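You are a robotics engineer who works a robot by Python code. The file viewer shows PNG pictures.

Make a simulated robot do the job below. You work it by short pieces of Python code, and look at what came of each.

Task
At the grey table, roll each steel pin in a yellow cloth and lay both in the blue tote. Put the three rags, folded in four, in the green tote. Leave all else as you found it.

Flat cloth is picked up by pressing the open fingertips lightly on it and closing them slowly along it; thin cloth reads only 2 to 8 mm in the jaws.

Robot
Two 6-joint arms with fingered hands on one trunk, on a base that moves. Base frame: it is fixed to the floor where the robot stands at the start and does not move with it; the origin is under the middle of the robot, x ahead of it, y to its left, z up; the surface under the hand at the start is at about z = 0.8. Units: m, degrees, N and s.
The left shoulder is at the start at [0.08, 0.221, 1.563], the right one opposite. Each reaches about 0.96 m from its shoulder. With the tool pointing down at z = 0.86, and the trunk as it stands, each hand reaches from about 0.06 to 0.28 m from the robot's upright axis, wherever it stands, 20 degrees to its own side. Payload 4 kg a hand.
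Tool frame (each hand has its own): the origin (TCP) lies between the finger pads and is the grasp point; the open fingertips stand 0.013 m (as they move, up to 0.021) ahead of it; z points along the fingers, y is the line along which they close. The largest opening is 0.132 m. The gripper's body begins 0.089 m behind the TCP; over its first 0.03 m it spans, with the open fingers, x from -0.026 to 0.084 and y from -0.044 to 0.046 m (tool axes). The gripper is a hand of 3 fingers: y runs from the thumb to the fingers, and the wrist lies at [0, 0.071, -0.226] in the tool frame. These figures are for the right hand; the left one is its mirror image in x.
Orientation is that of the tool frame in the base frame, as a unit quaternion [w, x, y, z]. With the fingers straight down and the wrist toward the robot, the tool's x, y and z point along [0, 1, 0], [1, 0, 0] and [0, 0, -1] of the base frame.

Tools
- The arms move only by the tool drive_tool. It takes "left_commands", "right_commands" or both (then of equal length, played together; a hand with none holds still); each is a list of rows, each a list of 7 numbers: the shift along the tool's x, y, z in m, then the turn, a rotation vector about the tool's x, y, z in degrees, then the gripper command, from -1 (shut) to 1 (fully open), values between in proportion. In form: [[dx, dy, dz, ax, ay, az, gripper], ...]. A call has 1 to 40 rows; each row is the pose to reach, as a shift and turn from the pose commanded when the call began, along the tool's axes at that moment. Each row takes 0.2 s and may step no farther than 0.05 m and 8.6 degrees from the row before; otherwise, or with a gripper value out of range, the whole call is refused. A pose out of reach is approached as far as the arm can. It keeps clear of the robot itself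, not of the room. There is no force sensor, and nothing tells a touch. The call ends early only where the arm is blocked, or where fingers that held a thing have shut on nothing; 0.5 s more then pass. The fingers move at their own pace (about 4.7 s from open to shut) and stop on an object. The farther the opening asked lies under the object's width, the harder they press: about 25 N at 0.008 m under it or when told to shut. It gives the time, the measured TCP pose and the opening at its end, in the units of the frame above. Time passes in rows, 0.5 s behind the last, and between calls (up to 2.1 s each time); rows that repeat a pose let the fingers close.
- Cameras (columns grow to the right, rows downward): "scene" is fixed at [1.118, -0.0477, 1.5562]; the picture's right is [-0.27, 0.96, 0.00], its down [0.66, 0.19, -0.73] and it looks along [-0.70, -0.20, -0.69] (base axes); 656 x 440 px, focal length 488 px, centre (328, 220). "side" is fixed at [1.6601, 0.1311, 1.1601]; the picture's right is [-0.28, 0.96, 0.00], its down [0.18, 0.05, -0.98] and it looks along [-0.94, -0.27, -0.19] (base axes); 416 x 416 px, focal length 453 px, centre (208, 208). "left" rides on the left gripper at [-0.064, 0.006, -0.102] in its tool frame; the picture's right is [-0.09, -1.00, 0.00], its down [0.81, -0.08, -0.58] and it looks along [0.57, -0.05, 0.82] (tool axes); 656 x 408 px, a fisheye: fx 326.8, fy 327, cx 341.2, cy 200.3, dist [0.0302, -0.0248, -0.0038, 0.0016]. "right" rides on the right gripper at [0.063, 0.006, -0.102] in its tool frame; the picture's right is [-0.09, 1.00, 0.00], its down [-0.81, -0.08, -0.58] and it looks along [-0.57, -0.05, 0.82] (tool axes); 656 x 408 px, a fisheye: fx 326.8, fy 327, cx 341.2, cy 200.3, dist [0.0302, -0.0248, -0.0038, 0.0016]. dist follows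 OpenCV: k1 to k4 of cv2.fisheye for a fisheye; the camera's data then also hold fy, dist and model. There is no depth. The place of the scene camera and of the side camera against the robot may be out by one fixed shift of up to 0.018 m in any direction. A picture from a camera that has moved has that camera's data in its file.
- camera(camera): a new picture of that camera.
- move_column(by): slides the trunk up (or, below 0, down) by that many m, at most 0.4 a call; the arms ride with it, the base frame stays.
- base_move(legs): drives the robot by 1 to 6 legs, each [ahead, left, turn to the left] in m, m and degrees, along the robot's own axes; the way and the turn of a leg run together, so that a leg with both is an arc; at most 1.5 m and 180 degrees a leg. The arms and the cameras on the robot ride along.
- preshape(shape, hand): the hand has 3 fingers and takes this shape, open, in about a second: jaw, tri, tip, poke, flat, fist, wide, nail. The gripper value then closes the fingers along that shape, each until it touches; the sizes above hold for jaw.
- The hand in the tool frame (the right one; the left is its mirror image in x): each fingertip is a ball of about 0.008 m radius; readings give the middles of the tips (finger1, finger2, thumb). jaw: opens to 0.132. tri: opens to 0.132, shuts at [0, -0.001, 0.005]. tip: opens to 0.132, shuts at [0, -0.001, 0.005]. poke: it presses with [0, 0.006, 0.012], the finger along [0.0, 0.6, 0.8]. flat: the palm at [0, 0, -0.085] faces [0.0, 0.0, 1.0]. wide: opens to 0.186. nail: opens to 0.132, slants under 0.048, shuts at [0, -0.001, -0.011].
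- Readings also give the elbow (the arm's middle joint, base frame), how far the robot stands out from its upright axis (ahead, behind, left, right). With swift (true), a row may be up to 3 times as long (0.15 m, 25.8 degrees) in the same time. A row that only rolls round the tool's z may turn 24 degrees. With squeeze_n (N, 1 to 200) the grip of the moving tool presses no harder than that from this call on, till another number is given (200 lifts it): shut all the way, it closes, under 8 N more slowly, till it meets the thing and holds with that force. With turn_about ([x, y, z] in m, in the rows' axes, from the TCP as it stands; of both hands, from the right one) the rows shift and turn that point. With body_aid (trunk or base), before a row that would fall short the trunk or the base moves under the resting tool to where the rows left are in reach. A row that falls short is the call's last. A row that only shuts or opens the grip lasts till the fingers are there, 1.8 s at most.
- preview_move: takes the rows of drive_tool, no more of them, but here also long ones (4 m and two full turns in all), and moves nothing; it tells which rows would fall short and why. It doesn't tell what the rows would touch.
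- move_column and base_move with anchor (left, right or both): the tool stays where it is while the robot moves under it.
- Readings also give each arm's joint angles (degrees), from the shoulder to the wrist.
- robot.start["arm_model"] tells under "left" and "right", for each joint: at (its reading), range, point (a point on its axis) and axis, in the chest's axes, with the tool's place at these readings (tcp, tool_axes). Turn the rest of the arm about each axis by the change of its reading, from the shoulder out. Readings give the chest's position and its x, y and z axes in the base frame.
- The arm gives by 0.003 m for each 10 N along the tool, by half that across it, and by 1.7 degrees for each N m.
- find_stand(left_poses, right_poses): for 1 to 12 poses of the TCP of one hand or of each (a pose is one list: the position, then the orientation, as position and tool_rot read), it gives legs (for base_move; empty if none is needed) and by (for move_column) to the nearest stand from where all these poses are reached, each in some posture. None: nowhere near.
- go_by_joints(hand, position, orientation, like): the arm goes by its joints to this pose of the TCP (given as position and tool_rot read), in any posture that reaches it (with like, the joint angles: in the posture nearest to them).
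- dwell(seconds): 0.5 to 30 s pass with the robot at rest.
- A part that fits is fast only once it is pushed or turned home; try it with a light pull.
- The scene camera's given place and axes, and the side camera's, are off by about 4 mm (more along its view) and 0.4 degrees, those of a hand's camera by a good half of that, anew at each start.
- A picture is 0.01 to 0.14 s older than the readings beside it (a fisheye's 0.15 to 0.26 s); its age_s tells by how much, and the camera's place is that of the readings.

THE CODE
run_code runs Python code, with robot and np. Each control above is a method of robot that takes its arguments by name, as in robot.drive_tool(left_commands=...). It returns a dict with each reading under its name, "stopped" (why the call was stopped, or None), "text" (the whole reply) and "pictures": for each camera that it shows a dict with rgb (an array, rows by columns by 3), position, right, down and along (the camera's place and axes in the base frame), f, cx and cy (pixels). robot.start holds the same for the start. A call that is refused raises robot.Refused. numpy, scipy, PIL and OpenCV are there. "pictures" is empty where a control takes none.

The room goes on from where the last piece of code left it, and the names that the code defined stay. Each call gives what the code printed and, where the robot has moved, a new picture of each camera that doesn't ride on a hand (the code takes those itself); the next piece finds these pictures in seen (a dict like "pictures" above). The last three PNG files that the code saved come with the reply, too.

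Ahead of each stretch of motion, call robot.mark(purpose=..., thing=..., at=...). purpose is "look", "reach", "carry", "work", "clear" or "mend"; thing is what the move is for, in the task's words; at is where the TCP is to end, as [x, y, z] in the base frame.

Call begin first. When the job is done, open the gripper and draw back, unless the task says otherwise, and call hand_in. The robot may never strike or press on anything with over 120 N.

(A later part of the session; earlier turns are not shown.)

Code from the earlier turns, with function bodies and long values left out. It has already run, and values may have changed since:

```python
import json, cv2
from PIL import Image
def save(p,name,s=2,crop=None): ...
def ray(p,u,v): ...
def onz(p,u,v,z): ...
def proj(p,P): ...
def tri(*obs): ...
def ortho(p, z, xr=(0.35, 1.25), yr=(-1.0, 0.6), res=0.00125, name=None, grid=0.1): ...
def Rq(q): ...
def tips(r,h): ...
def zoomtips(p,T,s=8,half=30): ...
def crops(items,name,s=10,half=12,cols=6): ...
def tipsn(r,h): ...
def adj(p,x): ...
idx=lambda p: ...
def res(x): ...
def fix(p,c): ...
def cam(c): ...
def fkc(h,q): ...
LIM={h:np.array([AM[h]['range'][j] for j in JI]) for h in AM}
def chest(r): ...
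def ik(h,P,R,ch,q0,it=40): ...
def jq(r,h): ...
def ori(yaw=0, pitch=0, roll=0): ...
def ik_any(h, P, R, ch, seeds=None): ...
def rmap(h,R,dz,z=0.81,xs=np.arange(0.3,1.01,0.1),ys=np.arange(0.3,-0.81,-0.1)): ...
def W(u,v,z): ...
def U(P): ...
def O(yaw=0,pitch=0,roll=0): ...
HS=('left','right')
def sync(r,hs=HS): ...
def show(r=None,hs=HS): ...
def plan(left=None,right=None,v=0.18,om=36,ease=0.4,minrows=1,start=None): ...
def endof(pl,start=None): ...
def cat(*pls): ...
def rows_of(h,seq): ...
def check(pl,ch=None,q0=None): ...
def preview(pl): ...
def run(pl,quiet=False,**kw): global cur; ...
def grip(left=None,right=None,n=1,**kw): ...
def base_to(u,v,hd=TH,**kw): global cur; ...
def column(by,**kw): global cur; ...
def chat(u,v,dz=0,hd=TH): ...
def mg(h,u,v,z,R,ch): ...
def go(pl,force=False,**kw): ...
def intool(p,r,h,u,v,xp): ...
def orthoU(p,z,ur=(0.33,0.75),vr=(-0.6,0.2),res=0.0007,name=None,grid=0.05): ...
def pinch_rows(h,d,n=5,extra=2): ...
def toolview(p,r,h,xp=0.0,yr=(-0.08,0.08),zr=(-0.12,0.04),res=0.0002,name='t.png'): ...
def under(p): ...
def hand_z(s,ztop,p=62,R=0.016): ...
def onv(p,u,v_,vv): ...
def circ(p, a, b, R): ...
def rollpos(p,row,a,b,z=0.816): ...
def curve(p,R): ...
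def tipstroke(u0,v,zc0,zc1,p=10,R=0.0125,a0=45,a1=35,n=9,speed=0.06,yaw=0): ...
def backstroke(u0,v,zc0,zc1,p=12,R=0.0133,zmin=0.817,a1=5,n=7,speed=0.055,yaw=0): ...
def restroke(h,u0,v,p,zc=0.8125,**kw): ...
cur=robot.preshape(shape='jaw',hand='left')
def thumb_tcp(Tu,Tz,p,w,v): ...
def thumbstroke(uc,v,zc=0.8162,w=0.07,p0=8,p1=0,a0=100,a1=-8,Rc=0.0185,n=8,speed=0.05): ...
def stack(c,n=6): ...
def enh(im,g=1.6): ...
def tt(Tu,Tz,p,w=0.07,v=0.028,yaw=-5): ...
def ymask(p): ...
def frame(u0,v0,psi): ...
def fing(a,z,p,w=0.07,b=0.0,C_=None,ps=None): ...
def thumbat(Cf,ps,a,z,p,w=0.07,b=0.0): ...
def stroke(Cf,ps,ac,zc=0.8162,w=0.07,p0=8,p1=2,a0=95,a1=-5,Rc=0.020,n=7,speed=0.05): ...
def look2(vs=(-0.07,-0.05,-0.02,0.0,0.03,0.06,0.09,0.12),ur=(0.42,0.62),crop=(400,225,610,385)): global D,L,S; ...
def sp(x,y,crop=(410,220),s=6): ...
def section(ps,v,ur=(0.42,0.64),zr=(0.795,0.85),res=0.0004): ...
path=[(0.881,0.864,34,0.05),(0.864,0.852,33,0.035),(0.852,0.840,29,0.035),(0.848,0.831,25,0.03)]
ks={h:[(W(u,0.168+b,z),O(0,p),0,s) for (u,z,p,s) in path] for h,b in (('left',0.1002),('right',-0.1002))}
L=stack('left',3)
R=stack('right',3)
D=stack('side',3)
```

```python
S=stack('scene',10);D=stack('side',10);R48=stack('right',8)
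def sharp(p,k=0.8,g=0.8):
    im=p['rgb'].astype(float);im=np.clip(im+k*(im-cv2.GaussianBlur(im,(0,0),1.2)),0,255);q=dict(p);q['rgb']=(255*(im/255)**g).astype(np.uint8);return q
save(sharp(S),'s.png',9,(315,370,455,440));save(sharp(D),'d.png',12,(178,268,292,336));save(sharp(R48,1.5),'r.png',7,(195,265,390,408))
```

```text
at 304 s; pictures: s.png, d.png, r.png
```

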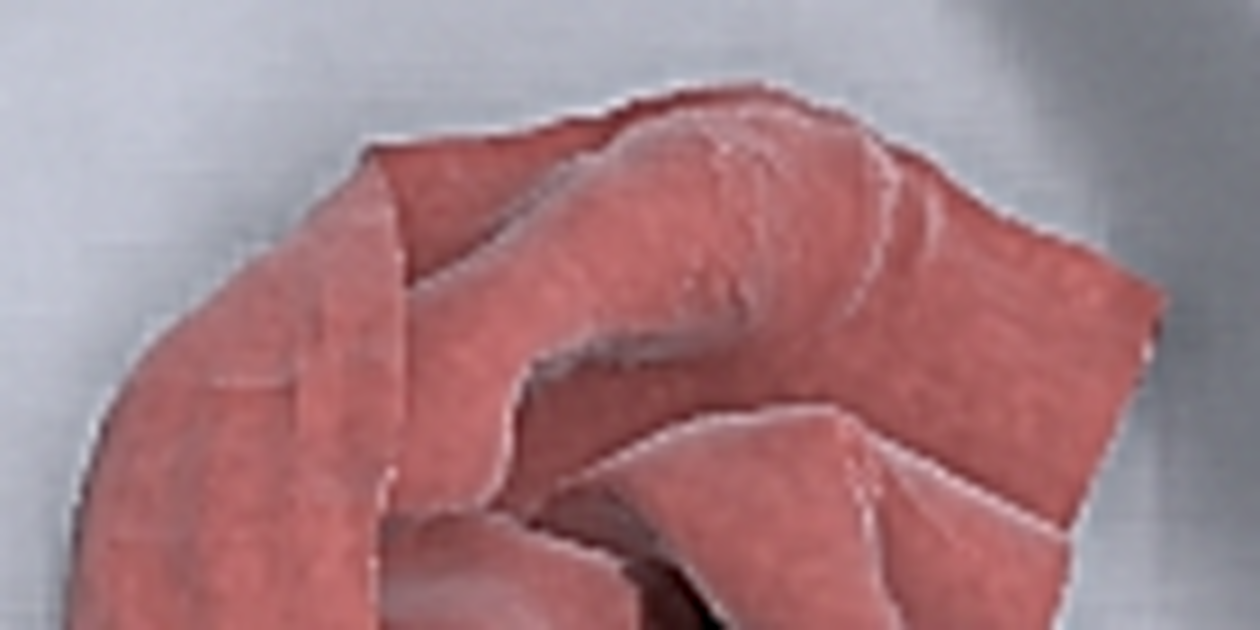

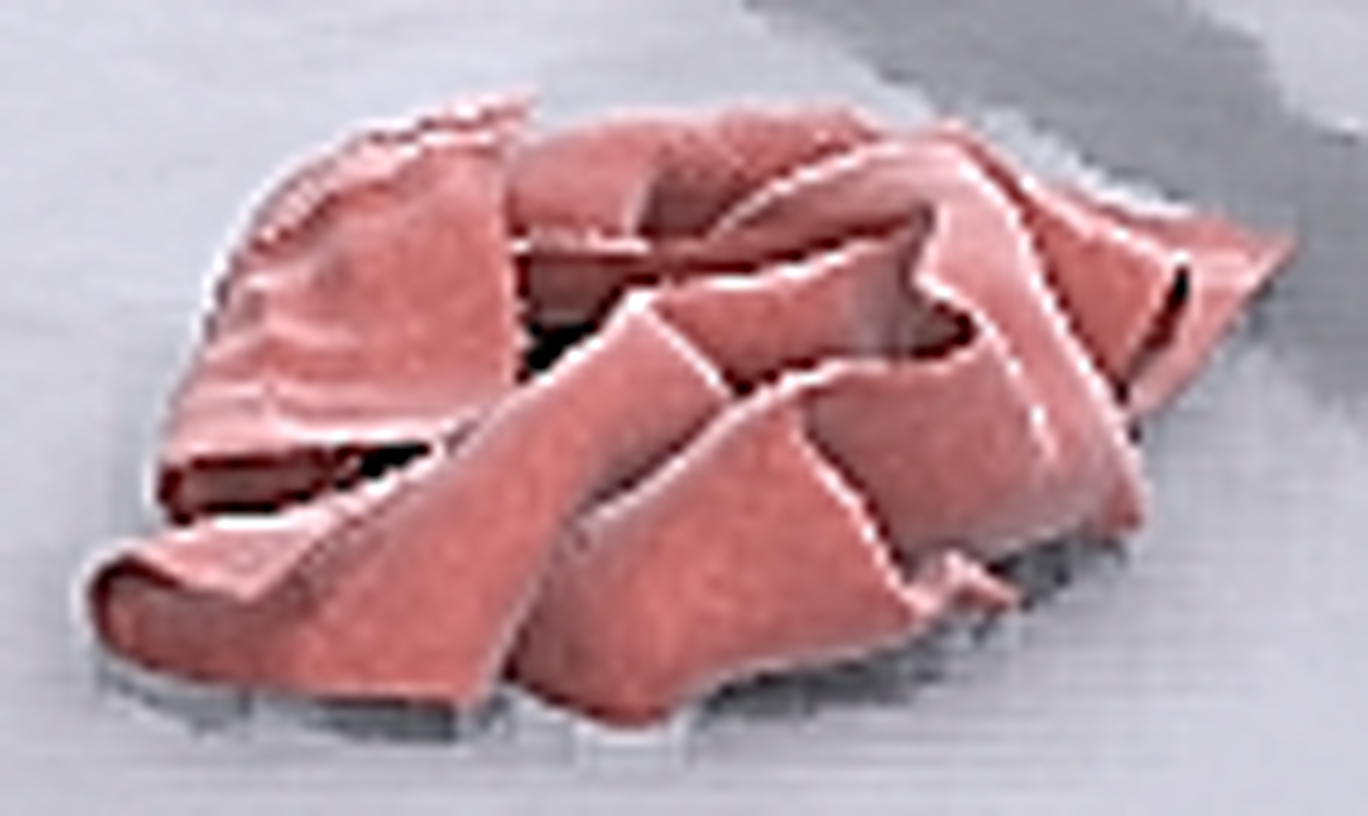

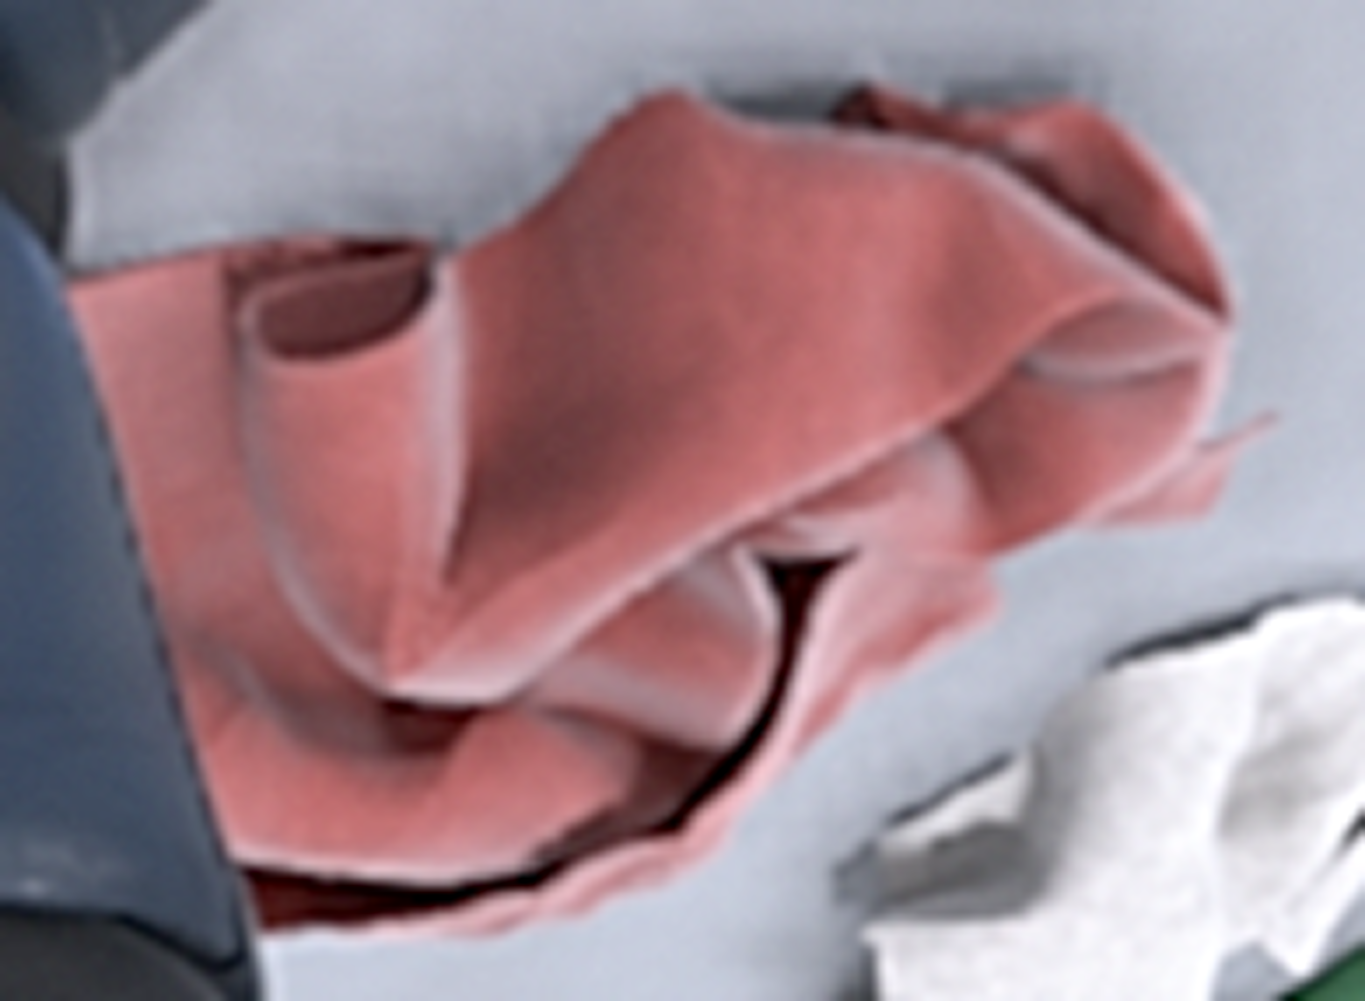

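```python
save(sharp(S),'s.png',5,(0,205,290,440));save(sharp(D),'d.png',8,(0,215,170,345))
orthoU(S,0.876,(0.6,1.05),(-1.05,-0.5),0.0006,'o1.png')
```

```text
at 304 s; pictures: s.png, d.png, o1.png
```

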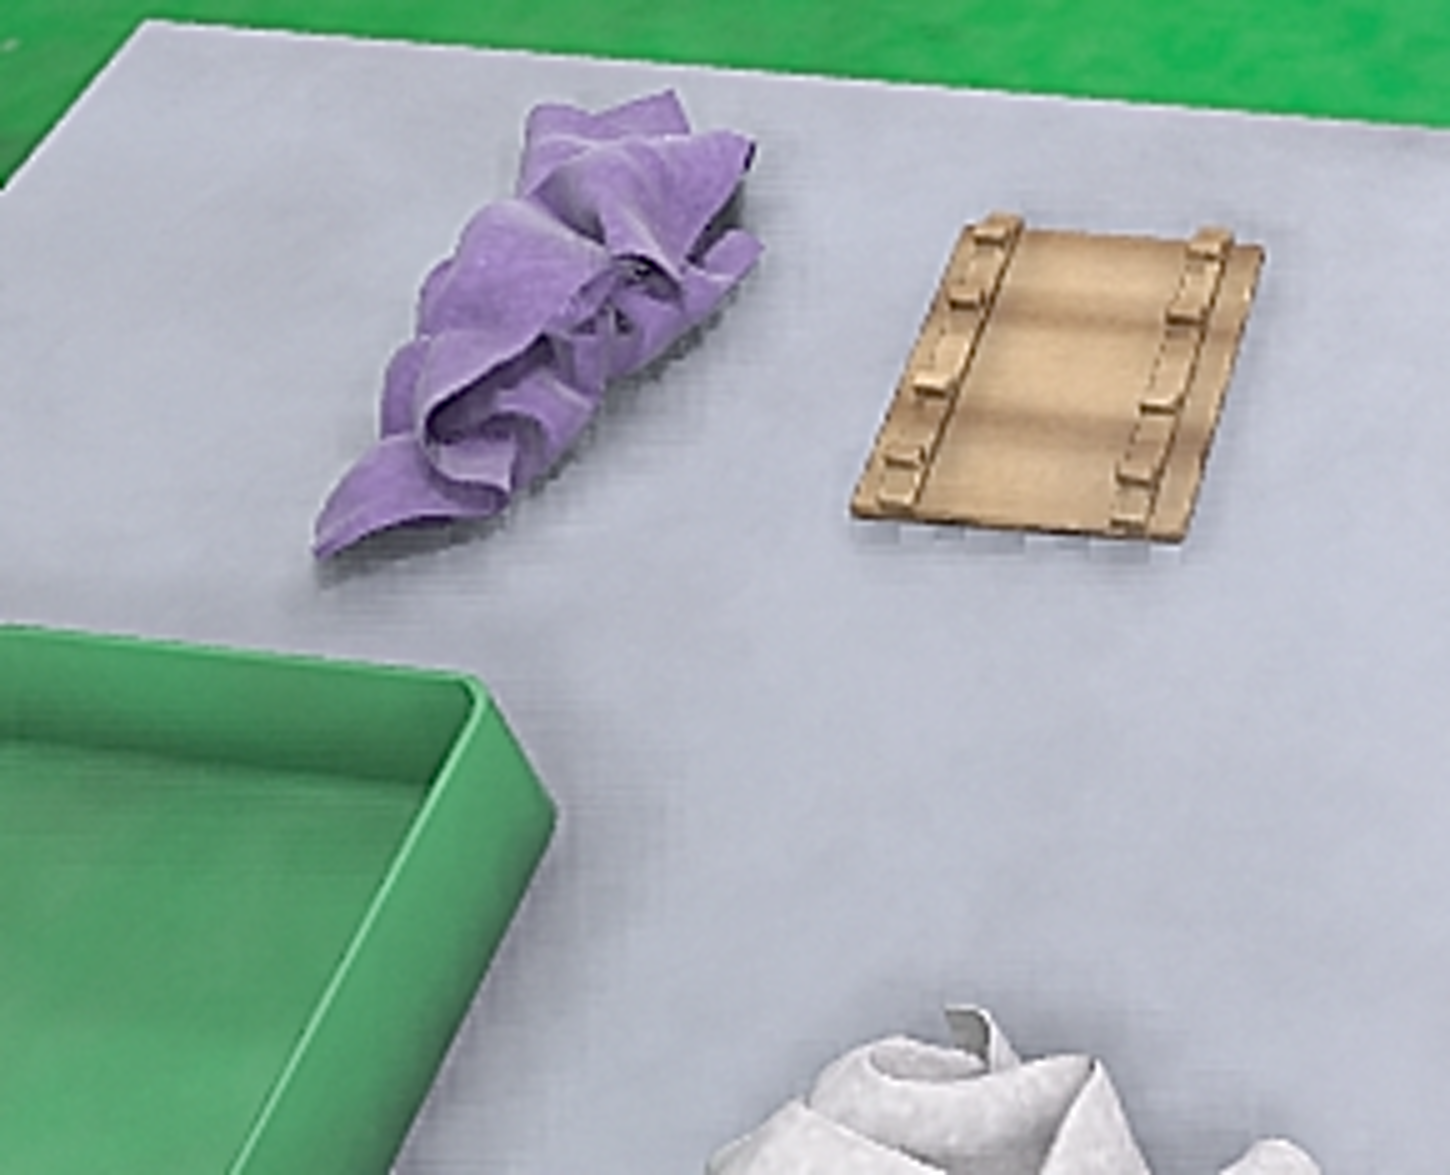

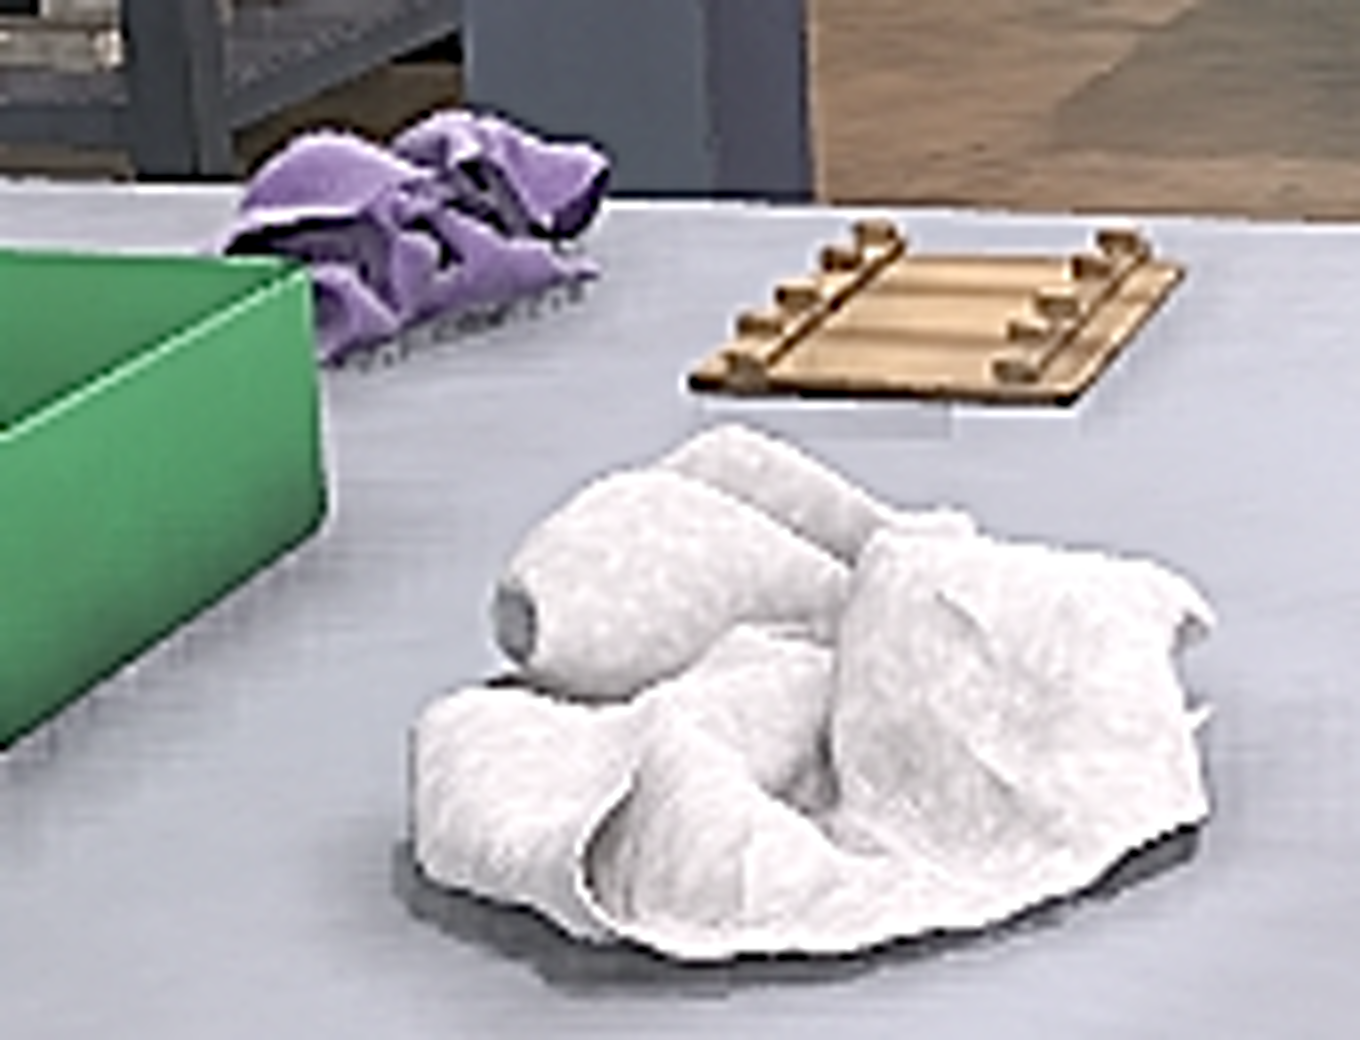

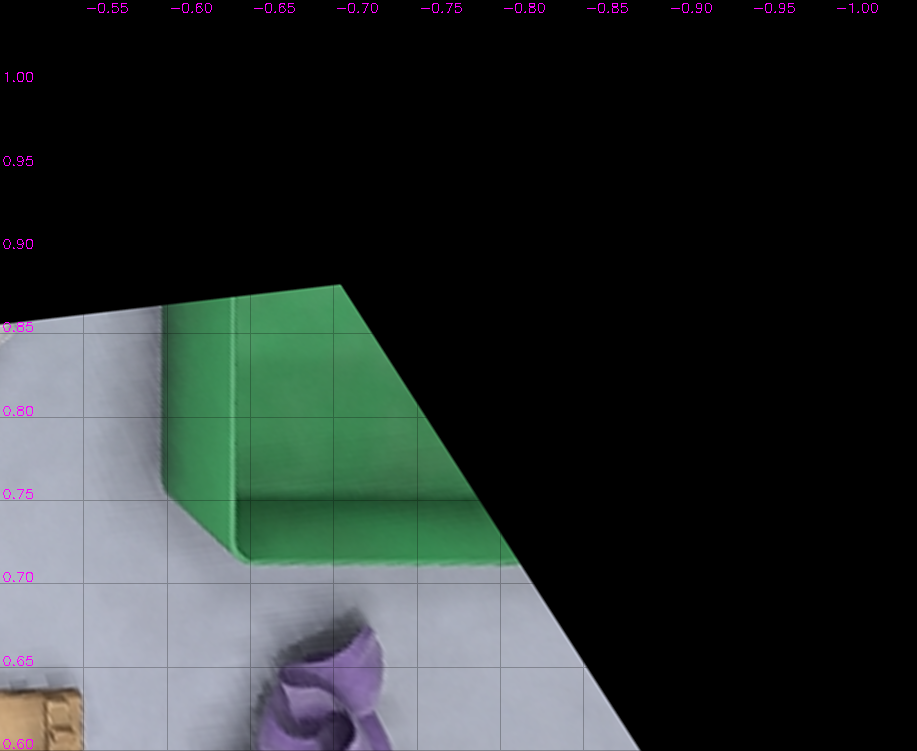

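```python
for bv in (-0.24,-0.30):
  for dz in (0,-0.05,-0.10,-0.15):
    ch=chat(0.26,bv,dz)
    print(bv,dz,'tote',[mg('right',u,v,z,O(y,p),ch) for u,v,z,y,p in [(0.84,-0.72,0.83,-25,25),(0.84,-0.80,0.83,-30,25),(0.84,-0.87,0.83,-35,30),(0.84,-0.80,0.83,-90,15),(0.84,-0.87,0.83,-90,15),(0.84,-0.72,0.83,-90,15),(0.84,-0.72,0.83,90,0),(0.84,-0.80,1.1,-30,55)]],
       'work',[mg('right',u,-0.38,0.813,O(0,0),ch) for u in (0.40,0.55,0.7,0.8)],'y90',[mg('right',u,-0.38,0.813,O(90,0),ch) for u in (0.45,0.6,0.8)],'y-90',[mg('right',u,-0.38,0.813,O(-90,0),ch) for u in (0.45,0.6,0.8)])
print(LIM['right'],LIM['left'])
```

```text
-0.24 0 tote [None, None, None, None, None, None, None, 20] work [14, 5, 9, None] y90 [13, 21, 29] y-90 [31, 41, 40]
-0.24 -0.05 tote [27, None, None, None, None, 12, 36, 12] work [7, -2, -1, 12] y90 [6, 14, 26] y-90 [27, 34, 36]
-0.24 -0.1 tote [16, 23, 22, None, None, 23, 44, 4] work [0, -10, -10, -2] y90 [0, 7, 18] y-90 [24, 28, 29]
-0.24 -0.15 tote [7, 12, 21, 19, None, 14, 37, -2] work [-6, -18, -19, -12] y90 [-7, 1, 11] y-90 [20, 22, 22]
-0.3 0 tote [30, None, None, None, None, None, 10, 18] work [18, 8, 12, None] y90 [9, 17, None] y-90 [34, 49, 38]
-0.3 -0.05 tote [23, 29, 21, None, None, 32, 45, 10] work [11, 0, 0, None] y90 [1, 9, 25] y-90 [30, 43, 41]
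-0.3 -0.1 tote [13, 17, 25, 25, None, 22, 39, 2] work [5, -8, -8, 0] y90 [-6, 2, 16] y-90 [27, 36, 34]
-0.3 -0.15 tote [4, 8, 15, 14, 20, 13, 32, -5] work [-1, -16, -16, -9] y90 [-13, -4, 8] y-90 [21, 30, 27]
[[-107.  107.]
 [ -66.  124.]
 [   2.  147.]
 [-164.  164.]
 [-115.  115.]
 [-172.  172.]] [[-107.  107.]
 [ -66.  124.]
 [   2.  147.]
 [-164.  164.]
 [-115.  115.]
 [-172.  172.]]
at 304 s; pictures: none, as the robot has not moved
```

```python
robot.mark(purpose='reach',thing='red rag',at=[float(x) for x in W(0.73,-0.09,0.82)])
column(0.055)
base_to(0.26,-0.30)
L=stack('left',3);R=stack('right',3);S=stack('scene',3);D=stack('side',3)
save(L,'l.png',2);save(R,'r.png',2)
```

```text
t 305.6 stopped None base [0.2517, 0.0708, 8.4] chest z 1.5778
  left uvz [0.835  0.2709 0.9781] err mm [0. 0. 0.] deg [0. 0. 0.] w 0.0346 tips [[-0.0119, 0.0254, 0.0055], [0.0124, 0.0244, 0.0041], [-0.0006, -0.0264, 0.0034]] q [3.4, 8.2, 0.0, 87.5, -0.7, -103.8, -3.2]
  right uvz [0.8347 0.06   0.9786] err mm [0. 0. 0.] deg [0. 0. 0.] w 0.0356 tips [[0.0122, 0.0249, 0.0046], [-0.0117, 0.0253, 0.0049], [0.0004, -0.0271, 0.0046]] q [-30.6, 19.7, 0.0, 71.8, 4.1, -98.4, 30.6]
[ 0.2574 -0.3033  0.    ]
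t 308.4 stopped None base [0.3008, -0.2603, 9.1] chest z 1.5775
  left uvz [ 0.8331 -0.0513  0.9791] err mm [0. 0. 0.] deg [0. 0. 0.] w 0.0346 tips [[-0.0119, 0.0254, 0.0055], [0.0124, 0.0244, 0.0041], [-0.0006, -0.0264, 0.0034]] q [3.3, 8.2, 0.0, 87.8, -0.7, -104.0, -3.2]
  right uvz [ 0.8359 -0.2621  0.9792] err mm [0. 0. 0.] deg [0. 0. 0.] w 0.0356 tips [[0.0122, 0.0249, 0.0046], [-0.0117, 0.0253, 0.0049], [0.0004, -0.0271, 0.0046]] q [-30.6, 19.6, 0.0, 72.1, 4.1, -98.6, 30.6]
at 308 s; pictures: scene, side, l.png, r.png
```

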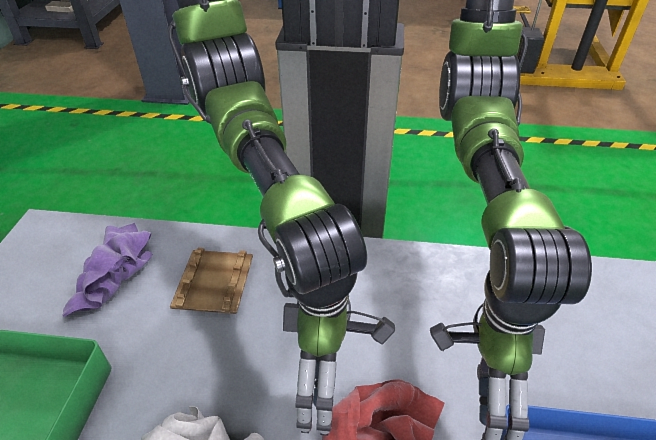

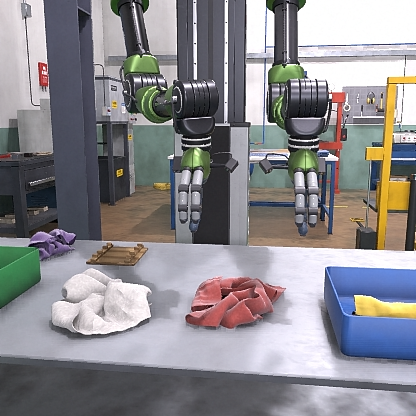

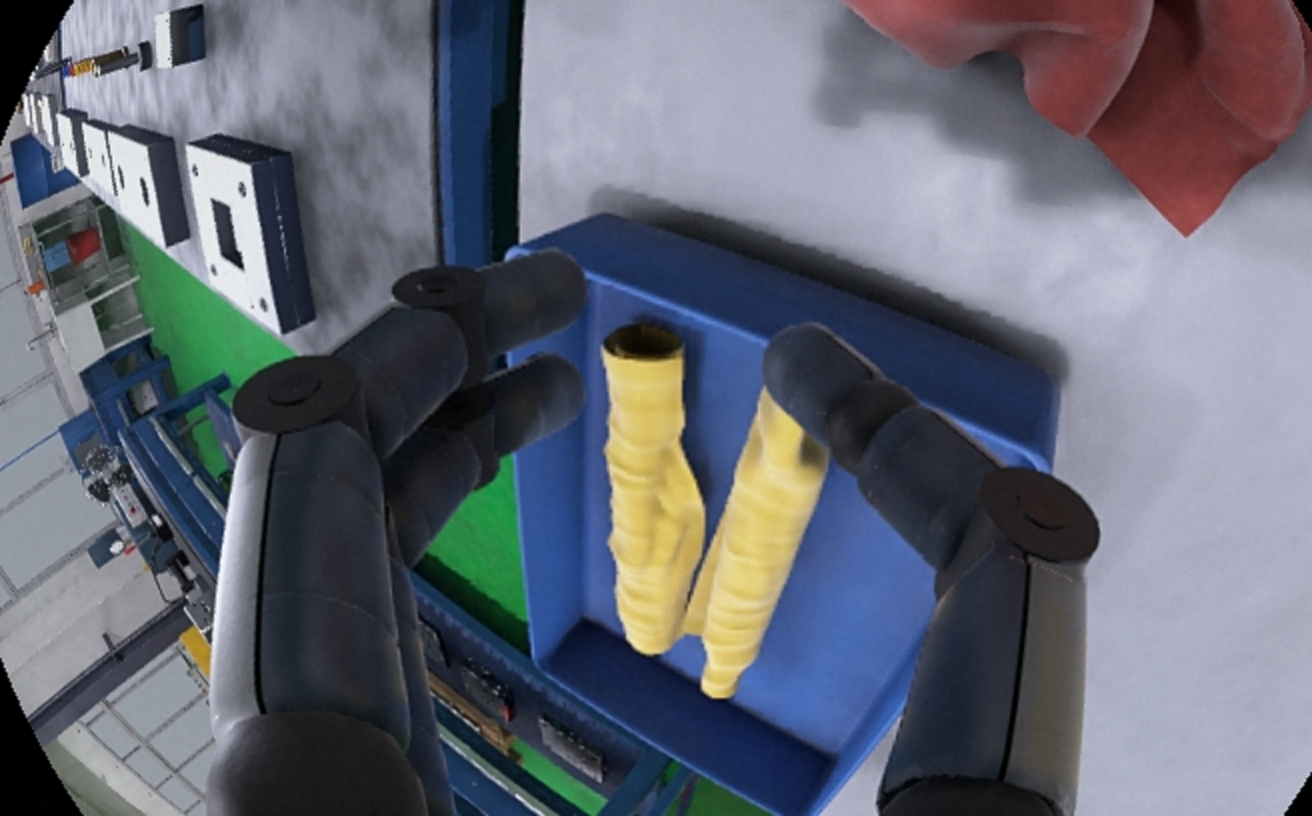

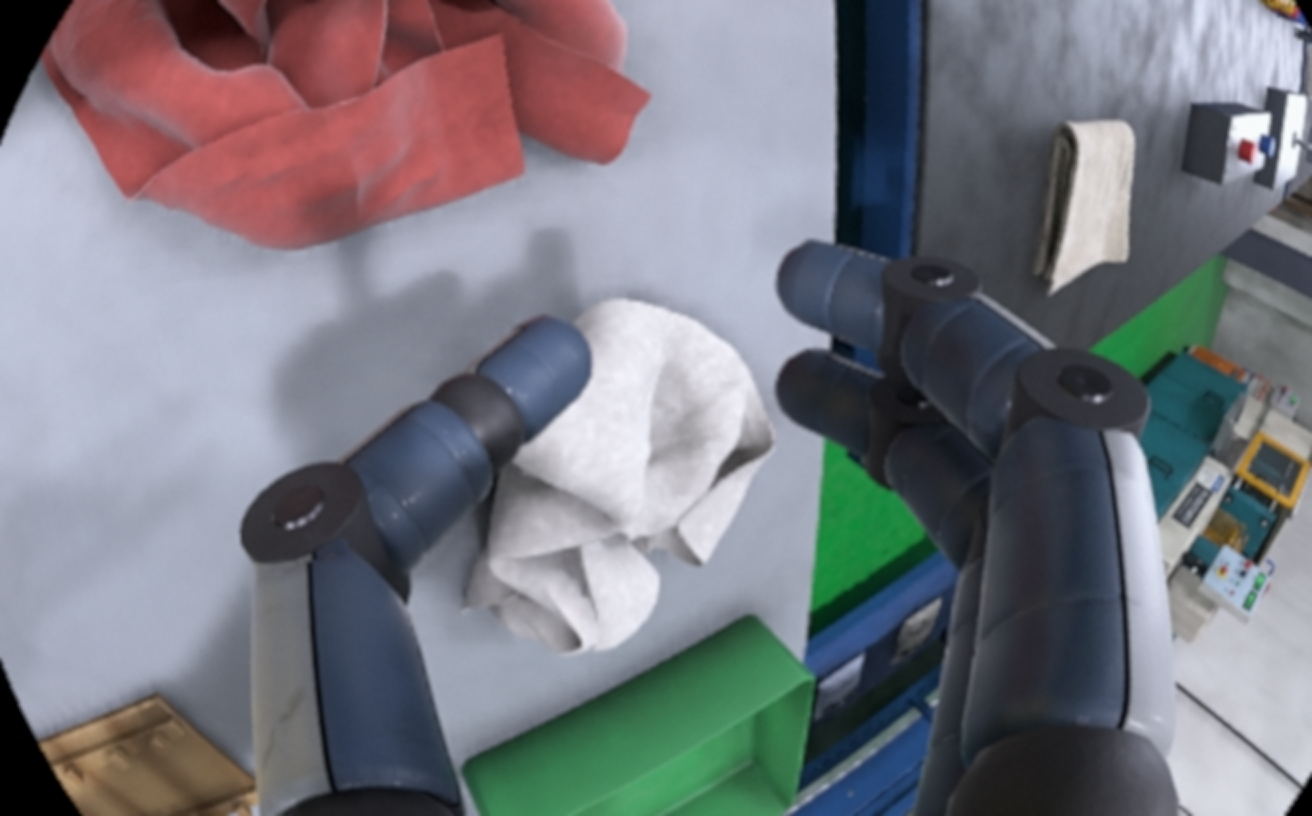

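```python
def T(*obs):
    P,res=tri(*obs);print(U(P).round(4),res);return U(P)
R49=R;L49=L
print('A');A=T((L,1186/2,238/2),(S,315+1168/9,370+295/9),(D,178+1298/12,268+232/12));T((S,315+1168/9,370+295/9),(D,178+1298/12,268+232/12))
print('B');B=T((R,501/2,36/2),(R48,195+860/7,265+550/7))
print('fold');T((R,132/2,196/2),(S,315+372/9,370+150/9),(D,178+530/12,268+95/12))
print('flapfar');T((R,524/2,175/2),(D,178+160/12,268+490/12))
def tips(h,r=None):
    r=r or cur;return np.array(r[h+'_position'])+np.array(r[h+'_fingertips'])@Rq(r[h+'_tool_rot']).T
crops([(p,*proj(p,t)) for p in (D,S) for h in HS for t in tips(h)],'c.png',s=8)
orthoU(R,0.835,(0.66,0.96),(-0.36,-0.14),0.0003,'o1.png',grid=0.02)
print(proj(D,W(*B)),proj(S,W(*B)))
```

```text
A
[ 0.7211 -0.0754  0.8126] [0.0009 0.0004 0.0006]
[ 0.7205 -0.0749  0.8124] [0.0002 0.0002]
B
[ 0.8495 -0.2024  0.826 ] [0.0104 0.0104]
fold
[ 0.7193 -0.2167  0.8312] [0.0009 0.0014 0.0023]
flapfar
[ 0.8642 -0.2597  0.814 ] [0.0005 0.0005]
Traceback (most recent call last):
  File "code117", line 11, in <module>
    crops([(p,*proj(p,t)) for p in (D,S) for h in HS for t in tips(h)],'c.png',s=8)
    ~~~~~^^^^^^^^^^^^^^^^^^^^^^^^^^^^^^^^^^^^^^^^^^^^^^^^^^^^^^^^^^^^^^^^^^^^^^^^^^
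  File "code4", line 12, in crops
    Image.fromarray(np.vstack([np.hstack(ims[i:i+cols]) for i in range(0,len(ims),cols)])).save(name)
                               ~~~~~~~~~^^^^^^^^^^^^^^^
ValueError: all the input array dimensions except for the concatenation axis must match exactly, but along dimension 0, the array at index 0 has size 144 and the array at index 1 has size 136
at 308 s; pictures: none, as the robot has not moved
```

```python
def marks(p,pts,name,s=6,crop=None,col=(0,255,0)):
    crop=crop or (0,0,p['rgb'].shape[1],p['rgb'].shape[0])
    im=cv2.resize(np.ascontiguousarray(p['rgb'][crop[1]:crop[3],crop[0]:crop[2]]),None,fx=s,fy=s,interpolation=cv2.INTER_CUBIC)
    for i,P in enumerate(pts):
        q=proj(p,P);c=(int((q[0]-crop[0])*s),int((q[1]-crop[1])*s));cv2.circle(im,c,3,col,-1);cv2.putText(im,str(i),(c[0]+4,c[1]-4),0,0.45,(0,0,255),1)
    if name: Image.fromarray(im).save(name)
    return im
pts=[onz(R,501/2,36/2,z) for z in (0.81,0.82,0.83,0.84,0.85)];print([U(p).round(3) for p in pts])
marks(sharp(R48),pts,'r.png',7,(195,265,390,408));marks(sharp(D),pts+list(tips('right'))+list(tips('left')),'d.png',7,(170,200,330,336))
orthoU(R,0.83,(0.66,0.96),(-0.36,-0.14),0.0003,'o1.png',grid=0.02)
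```

```text
[array([ 0.865, -0.203,  0.81 ]), array([ 0.862, -0.203,  0.82 ]), array([ 0.859, -0.203,  0.83 ]), array([ 0.856, -0.202,  0.84 ]), array([ 0.853, -0.202,  0.85 ])]
at 308 s; pictures: r.png, d.png, o1.png
```

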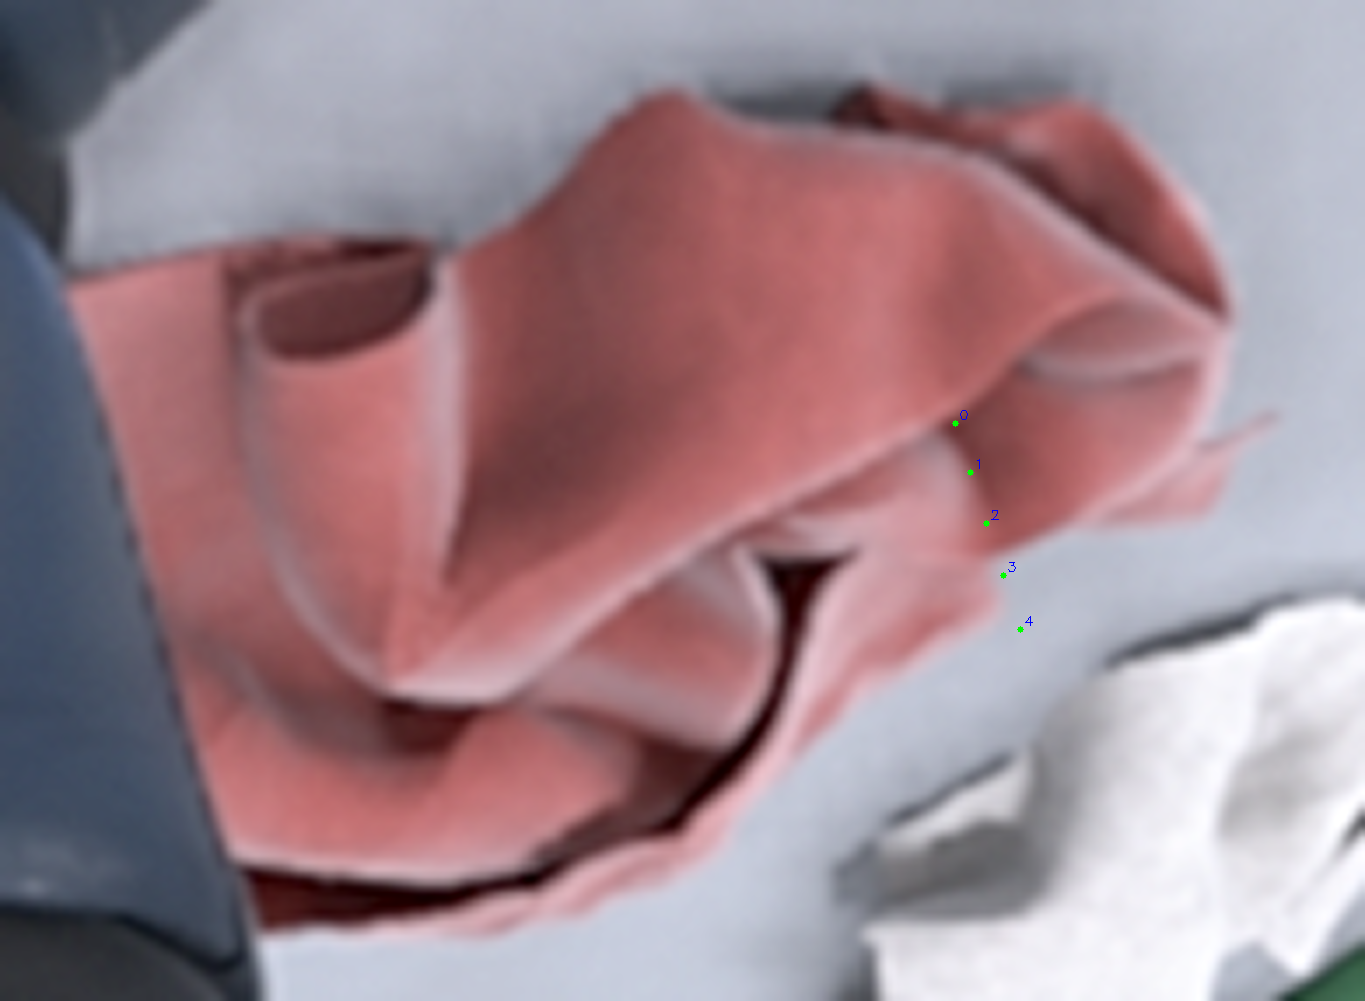

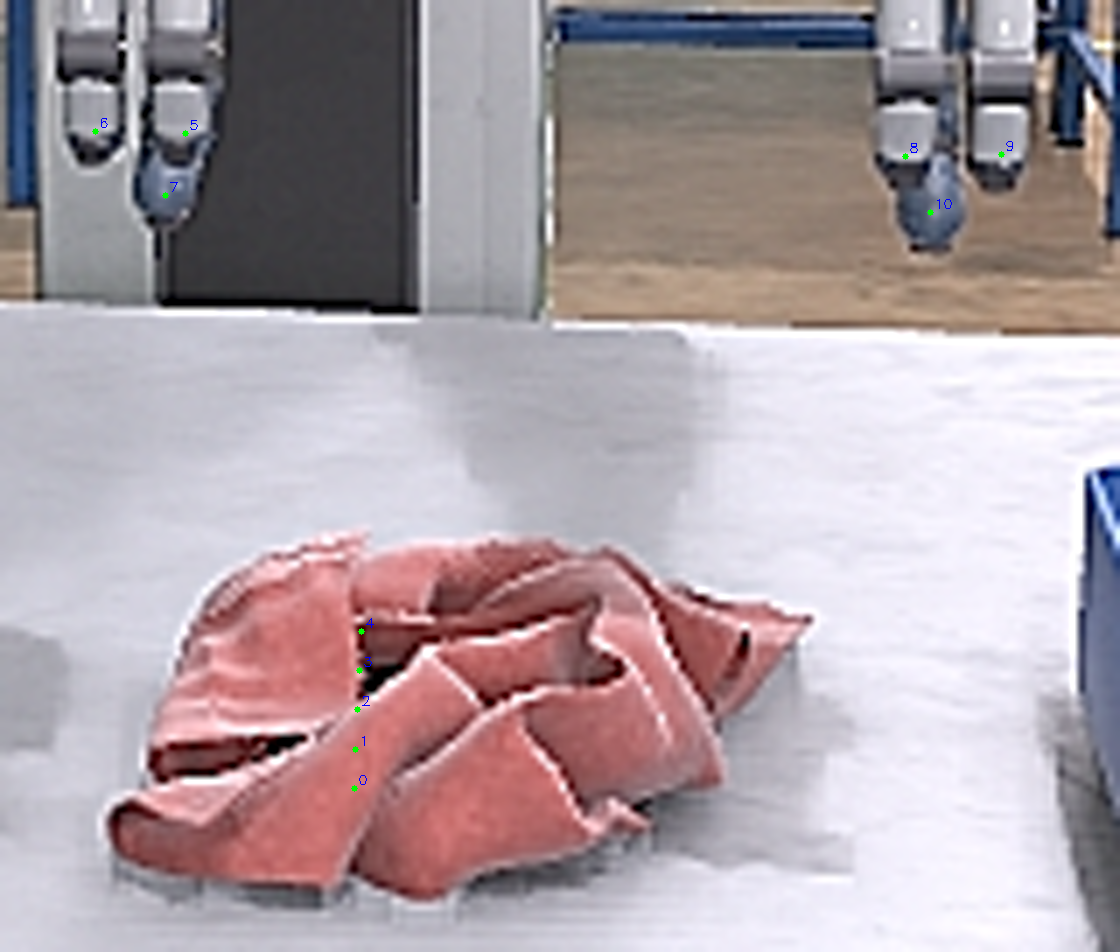

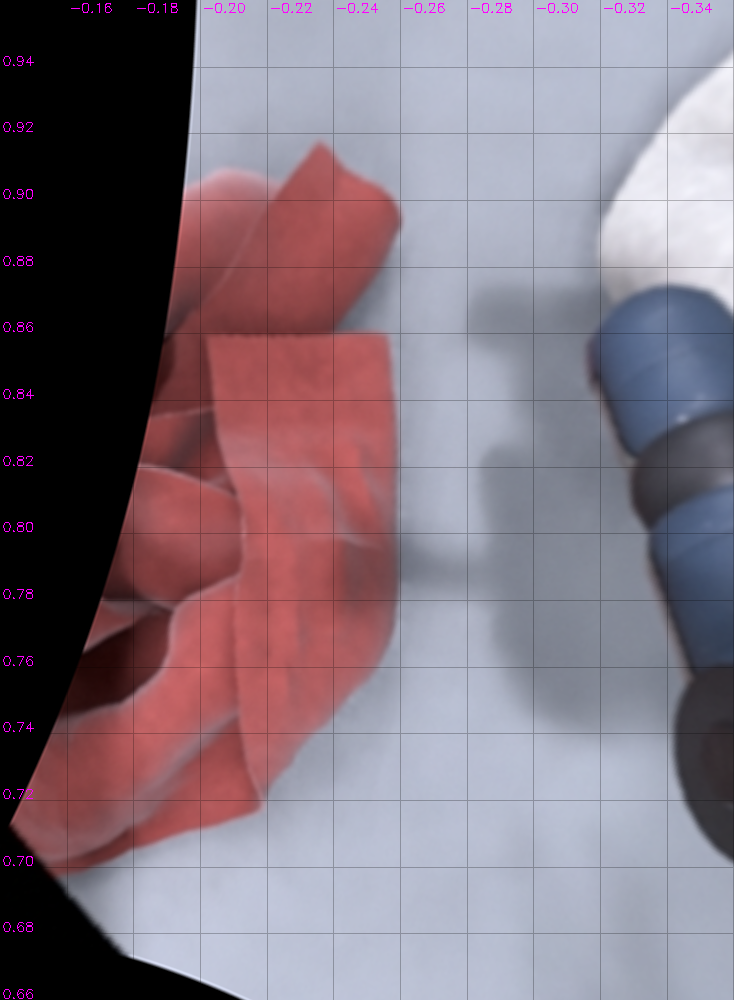

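```python
robot.mark(purpose='reach',thing='red rag corner',at=[float(x) for x in W(0.7316,-0.0973,0.8135)])
go(plan(left=[(W(0.755,-0.088,0.89),O(-10,15),0.021,0.2),(W(0.7316,-0.0973,0.836),O(-14,2),0.021,0.14)],
        right=[(W(0.74,-0.33,0.98),O(0,30),0.05,0.2),(W(0.66,-0.39,0.98),O(0,28),0.05,0.2)]))
L=stack('left',2);save(L,'l.png',2)
orthoU(L,0.808,(0.66,0.82),(-0.18,-0.02),0.00025,'o1.png',grid=0.02)
```

```text
left 8 rows margins [10, 9, 8, 8, 8, 8, 9, 10] q end [  -5.   18.   49.   -6. -105.  -10.] maxdq 9
right 8 rows margins [15, 13, 11, 9, 7, 6, 6, 6] q end [ -25.  -12.  110.    6. -109.   27.] maxdq 7
NOTE ["left joints allow a turn about the tool's z of: [160.0, -180.0]", "right joints allow a turn about the tool's z of: [130.0, -200.0]"]
t 310.7 stopped None base [0.3008, -0.2602, 9.1] chest z 1.5775
  left uvz [ 0.7314 -0.097   0.8364] err mm [-0.2  0.3  0.4] deg [-0.1 -0.1 -0.1] w 0.0212 tips [[-0.0121, 0.0176, 0.0043], [0.0122, 0.0187, 0.0047], [-0.0003, -0.0194, 0.0044]] q [-4.4, 18.1, 0.0, 49.1, -6.5, -104.4, -9.8]
  right uvz [ 0.6597 -0.3892  0.9803] err mm [-0.3  0.8  0.3] deg [-0.2  0.   0.2] w 0.0508 tips [[0.0121, 0.0331, 0.005], [-0.0115, 0.0331, 0.0042], [0.0, -0.0344, 0.0034]] q [-25.8, -11.9, 0.0, 110.0, 5.4, -108.8, 27.5]
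at 311 s; pictures: scene, side, l.png, o1.png
```

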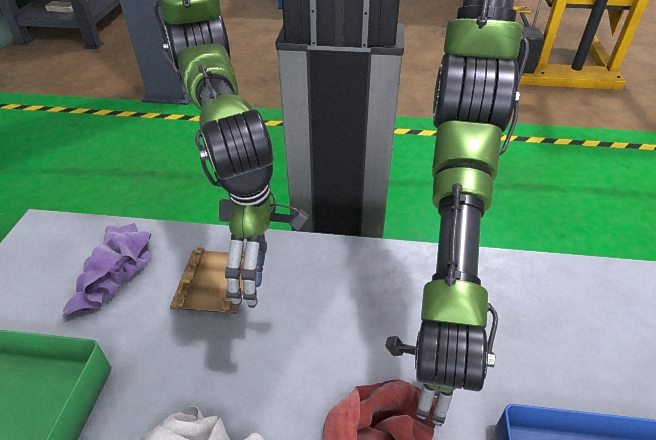

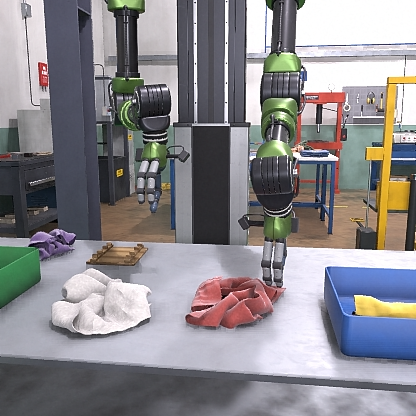

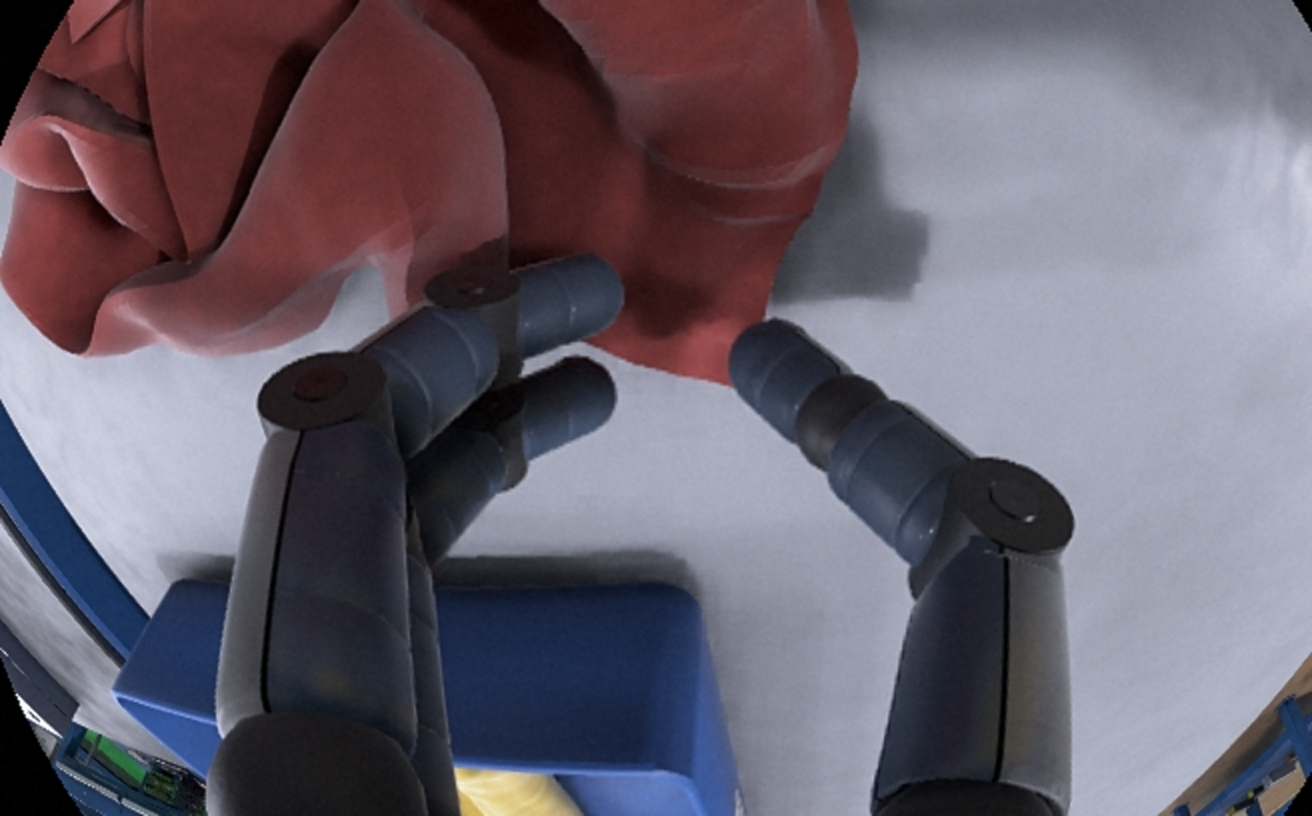

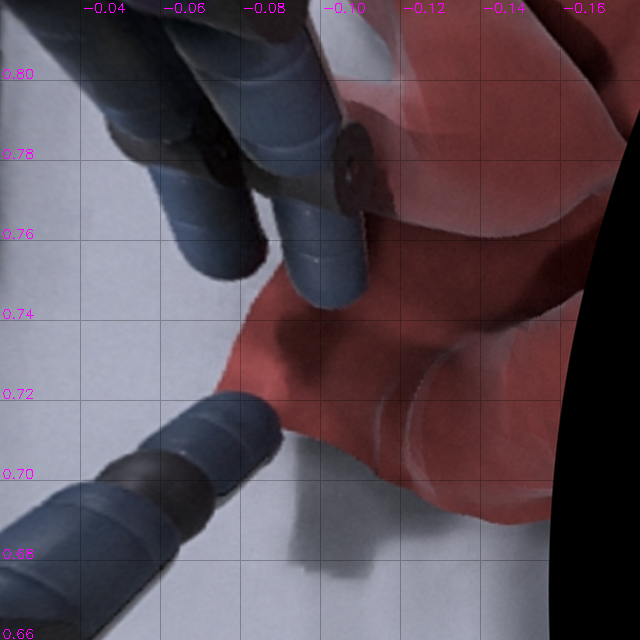

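```python
go(plan(left=[(W(0.7298,-0.0995,0.8135),O(-21,0),0.021,0.06)]),quiet=True)
run({'left':pinch_rows('left',W(0.003,-0.001,0),n=3,extra=1)},squeeze_n=20)
robot.mark(purpose='work',thing='red rag',at=[float(x) for x in W(0.64,-0.17,1.25)])
go(plan(left=[(W(0.725,-0.10,0.87),O(-18,10),0,0.15),(W(0.69,-0.13,1.05),O(-10,42),0,0.25),(W(0.64,-0.17,1.255),O(-5,72),0,0.25)]))
```

```text
left 4 rows margins [11, 13, 16, 17] q end [ -6.  24.  35. -10. -98. -13.] maxdq 5
NOTE ["left joints allow a turn about the tool's z of: [150.0, -190.0]"]
NOTE ["left joints allow a turn about the tool's z of: [150.0, -190.0]"]
t 313.6 stopped None base [0.3008, -0.2602, 9.1] chest z 1.5776
  left uvz [ 0.7345 -0.101   0.8162] err mm [ 1.7 -0.5  2.7] deg [-0.3 -0.  -0.1] w 0.0 tips [[-0.0119, 0.0064, 0.0045], [0.0121, 0.0041, 0.0067], [0.0009, -0.0117, 0.0036]] q [-5.9, 24.3, 0.0, 34.7, -10.0, -97.6, -13.7]
left 14 rows margins [15, 11, 7, 6, 6, 7, 8, 10, 13, 8, 2, -3, -7, -8] q end [-34. -34. 156. -15. -93.  24.] maxdq 15
left hand would fall short: row 12, 13, 14 (row 12: joint 3 at its end (1 is at the shoulder); short by 0.033 m and 4.0 degrees; no clear posture reaches the last pose from here; it does with the base -0.071 m ahead and 0.071 to the left; it does with the tool turned by [8.0, -21.0, 20.0] degrees about the base axes; with body_aid the robot looks for a place from which the rows are in reach)
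left fingertips at the last pose, as now bent (base frame): [[0.666, -0.081, 1.259], [0.664, -0.057, 1.256], [0.66, -0.069, 1.242]]
Traceback (most recent call last):
  File "code120", line 5, in <module>
    go(plan(left=[(W(0.725,-0.10,0.87),O(-18,10),0,0.15),(W(0.69,-0.13,1.05),O(-10,42),0,0.25),(W(0.64,-0.17,1.255),O(-5,72),0,0.25)]))
    ~~^^^^^^^^^^^^^^^^^^^^^^^^^^^^^^^^^^^^^^^^^^^^^^^^^^^^^^^^^^^^^^^^^^^^^^^^^^^^^^^^^^^^^^^^^^^^^^^^^^^^^^^^^^^^^^^^^^^^^^^^^^^^^^^^^
  File "code13", line 6, in go
    print(pv);raise RuntimeError('preview')
              ^^^^^^^^^^^^^^^^^^^^^^^^^^^^^
RuntimeError: preview
at 314 s; pictures: scene, side
```

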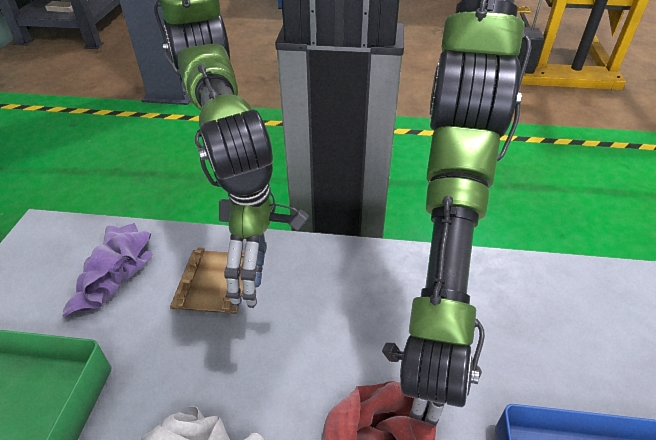

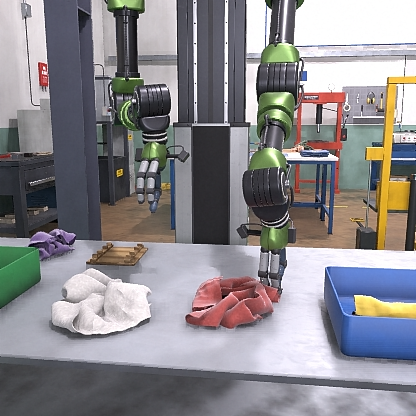

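```python
def pics(n=3):
    global L,R,S,D
    L=stack('left',n);R=stack('right',n);S=stack('scene',n);D=stack('side',n)
pics()
save(sharp(S),'s.png',4,(290,100,560,400));save(sharp(D),'d.png',5,(150,70,330,310));save(np.hstack([L['rgb'],R['rgb']]),'l.png',1.3)
```

```text
at 314 s; pictures: s.png, d.png, l.png
```

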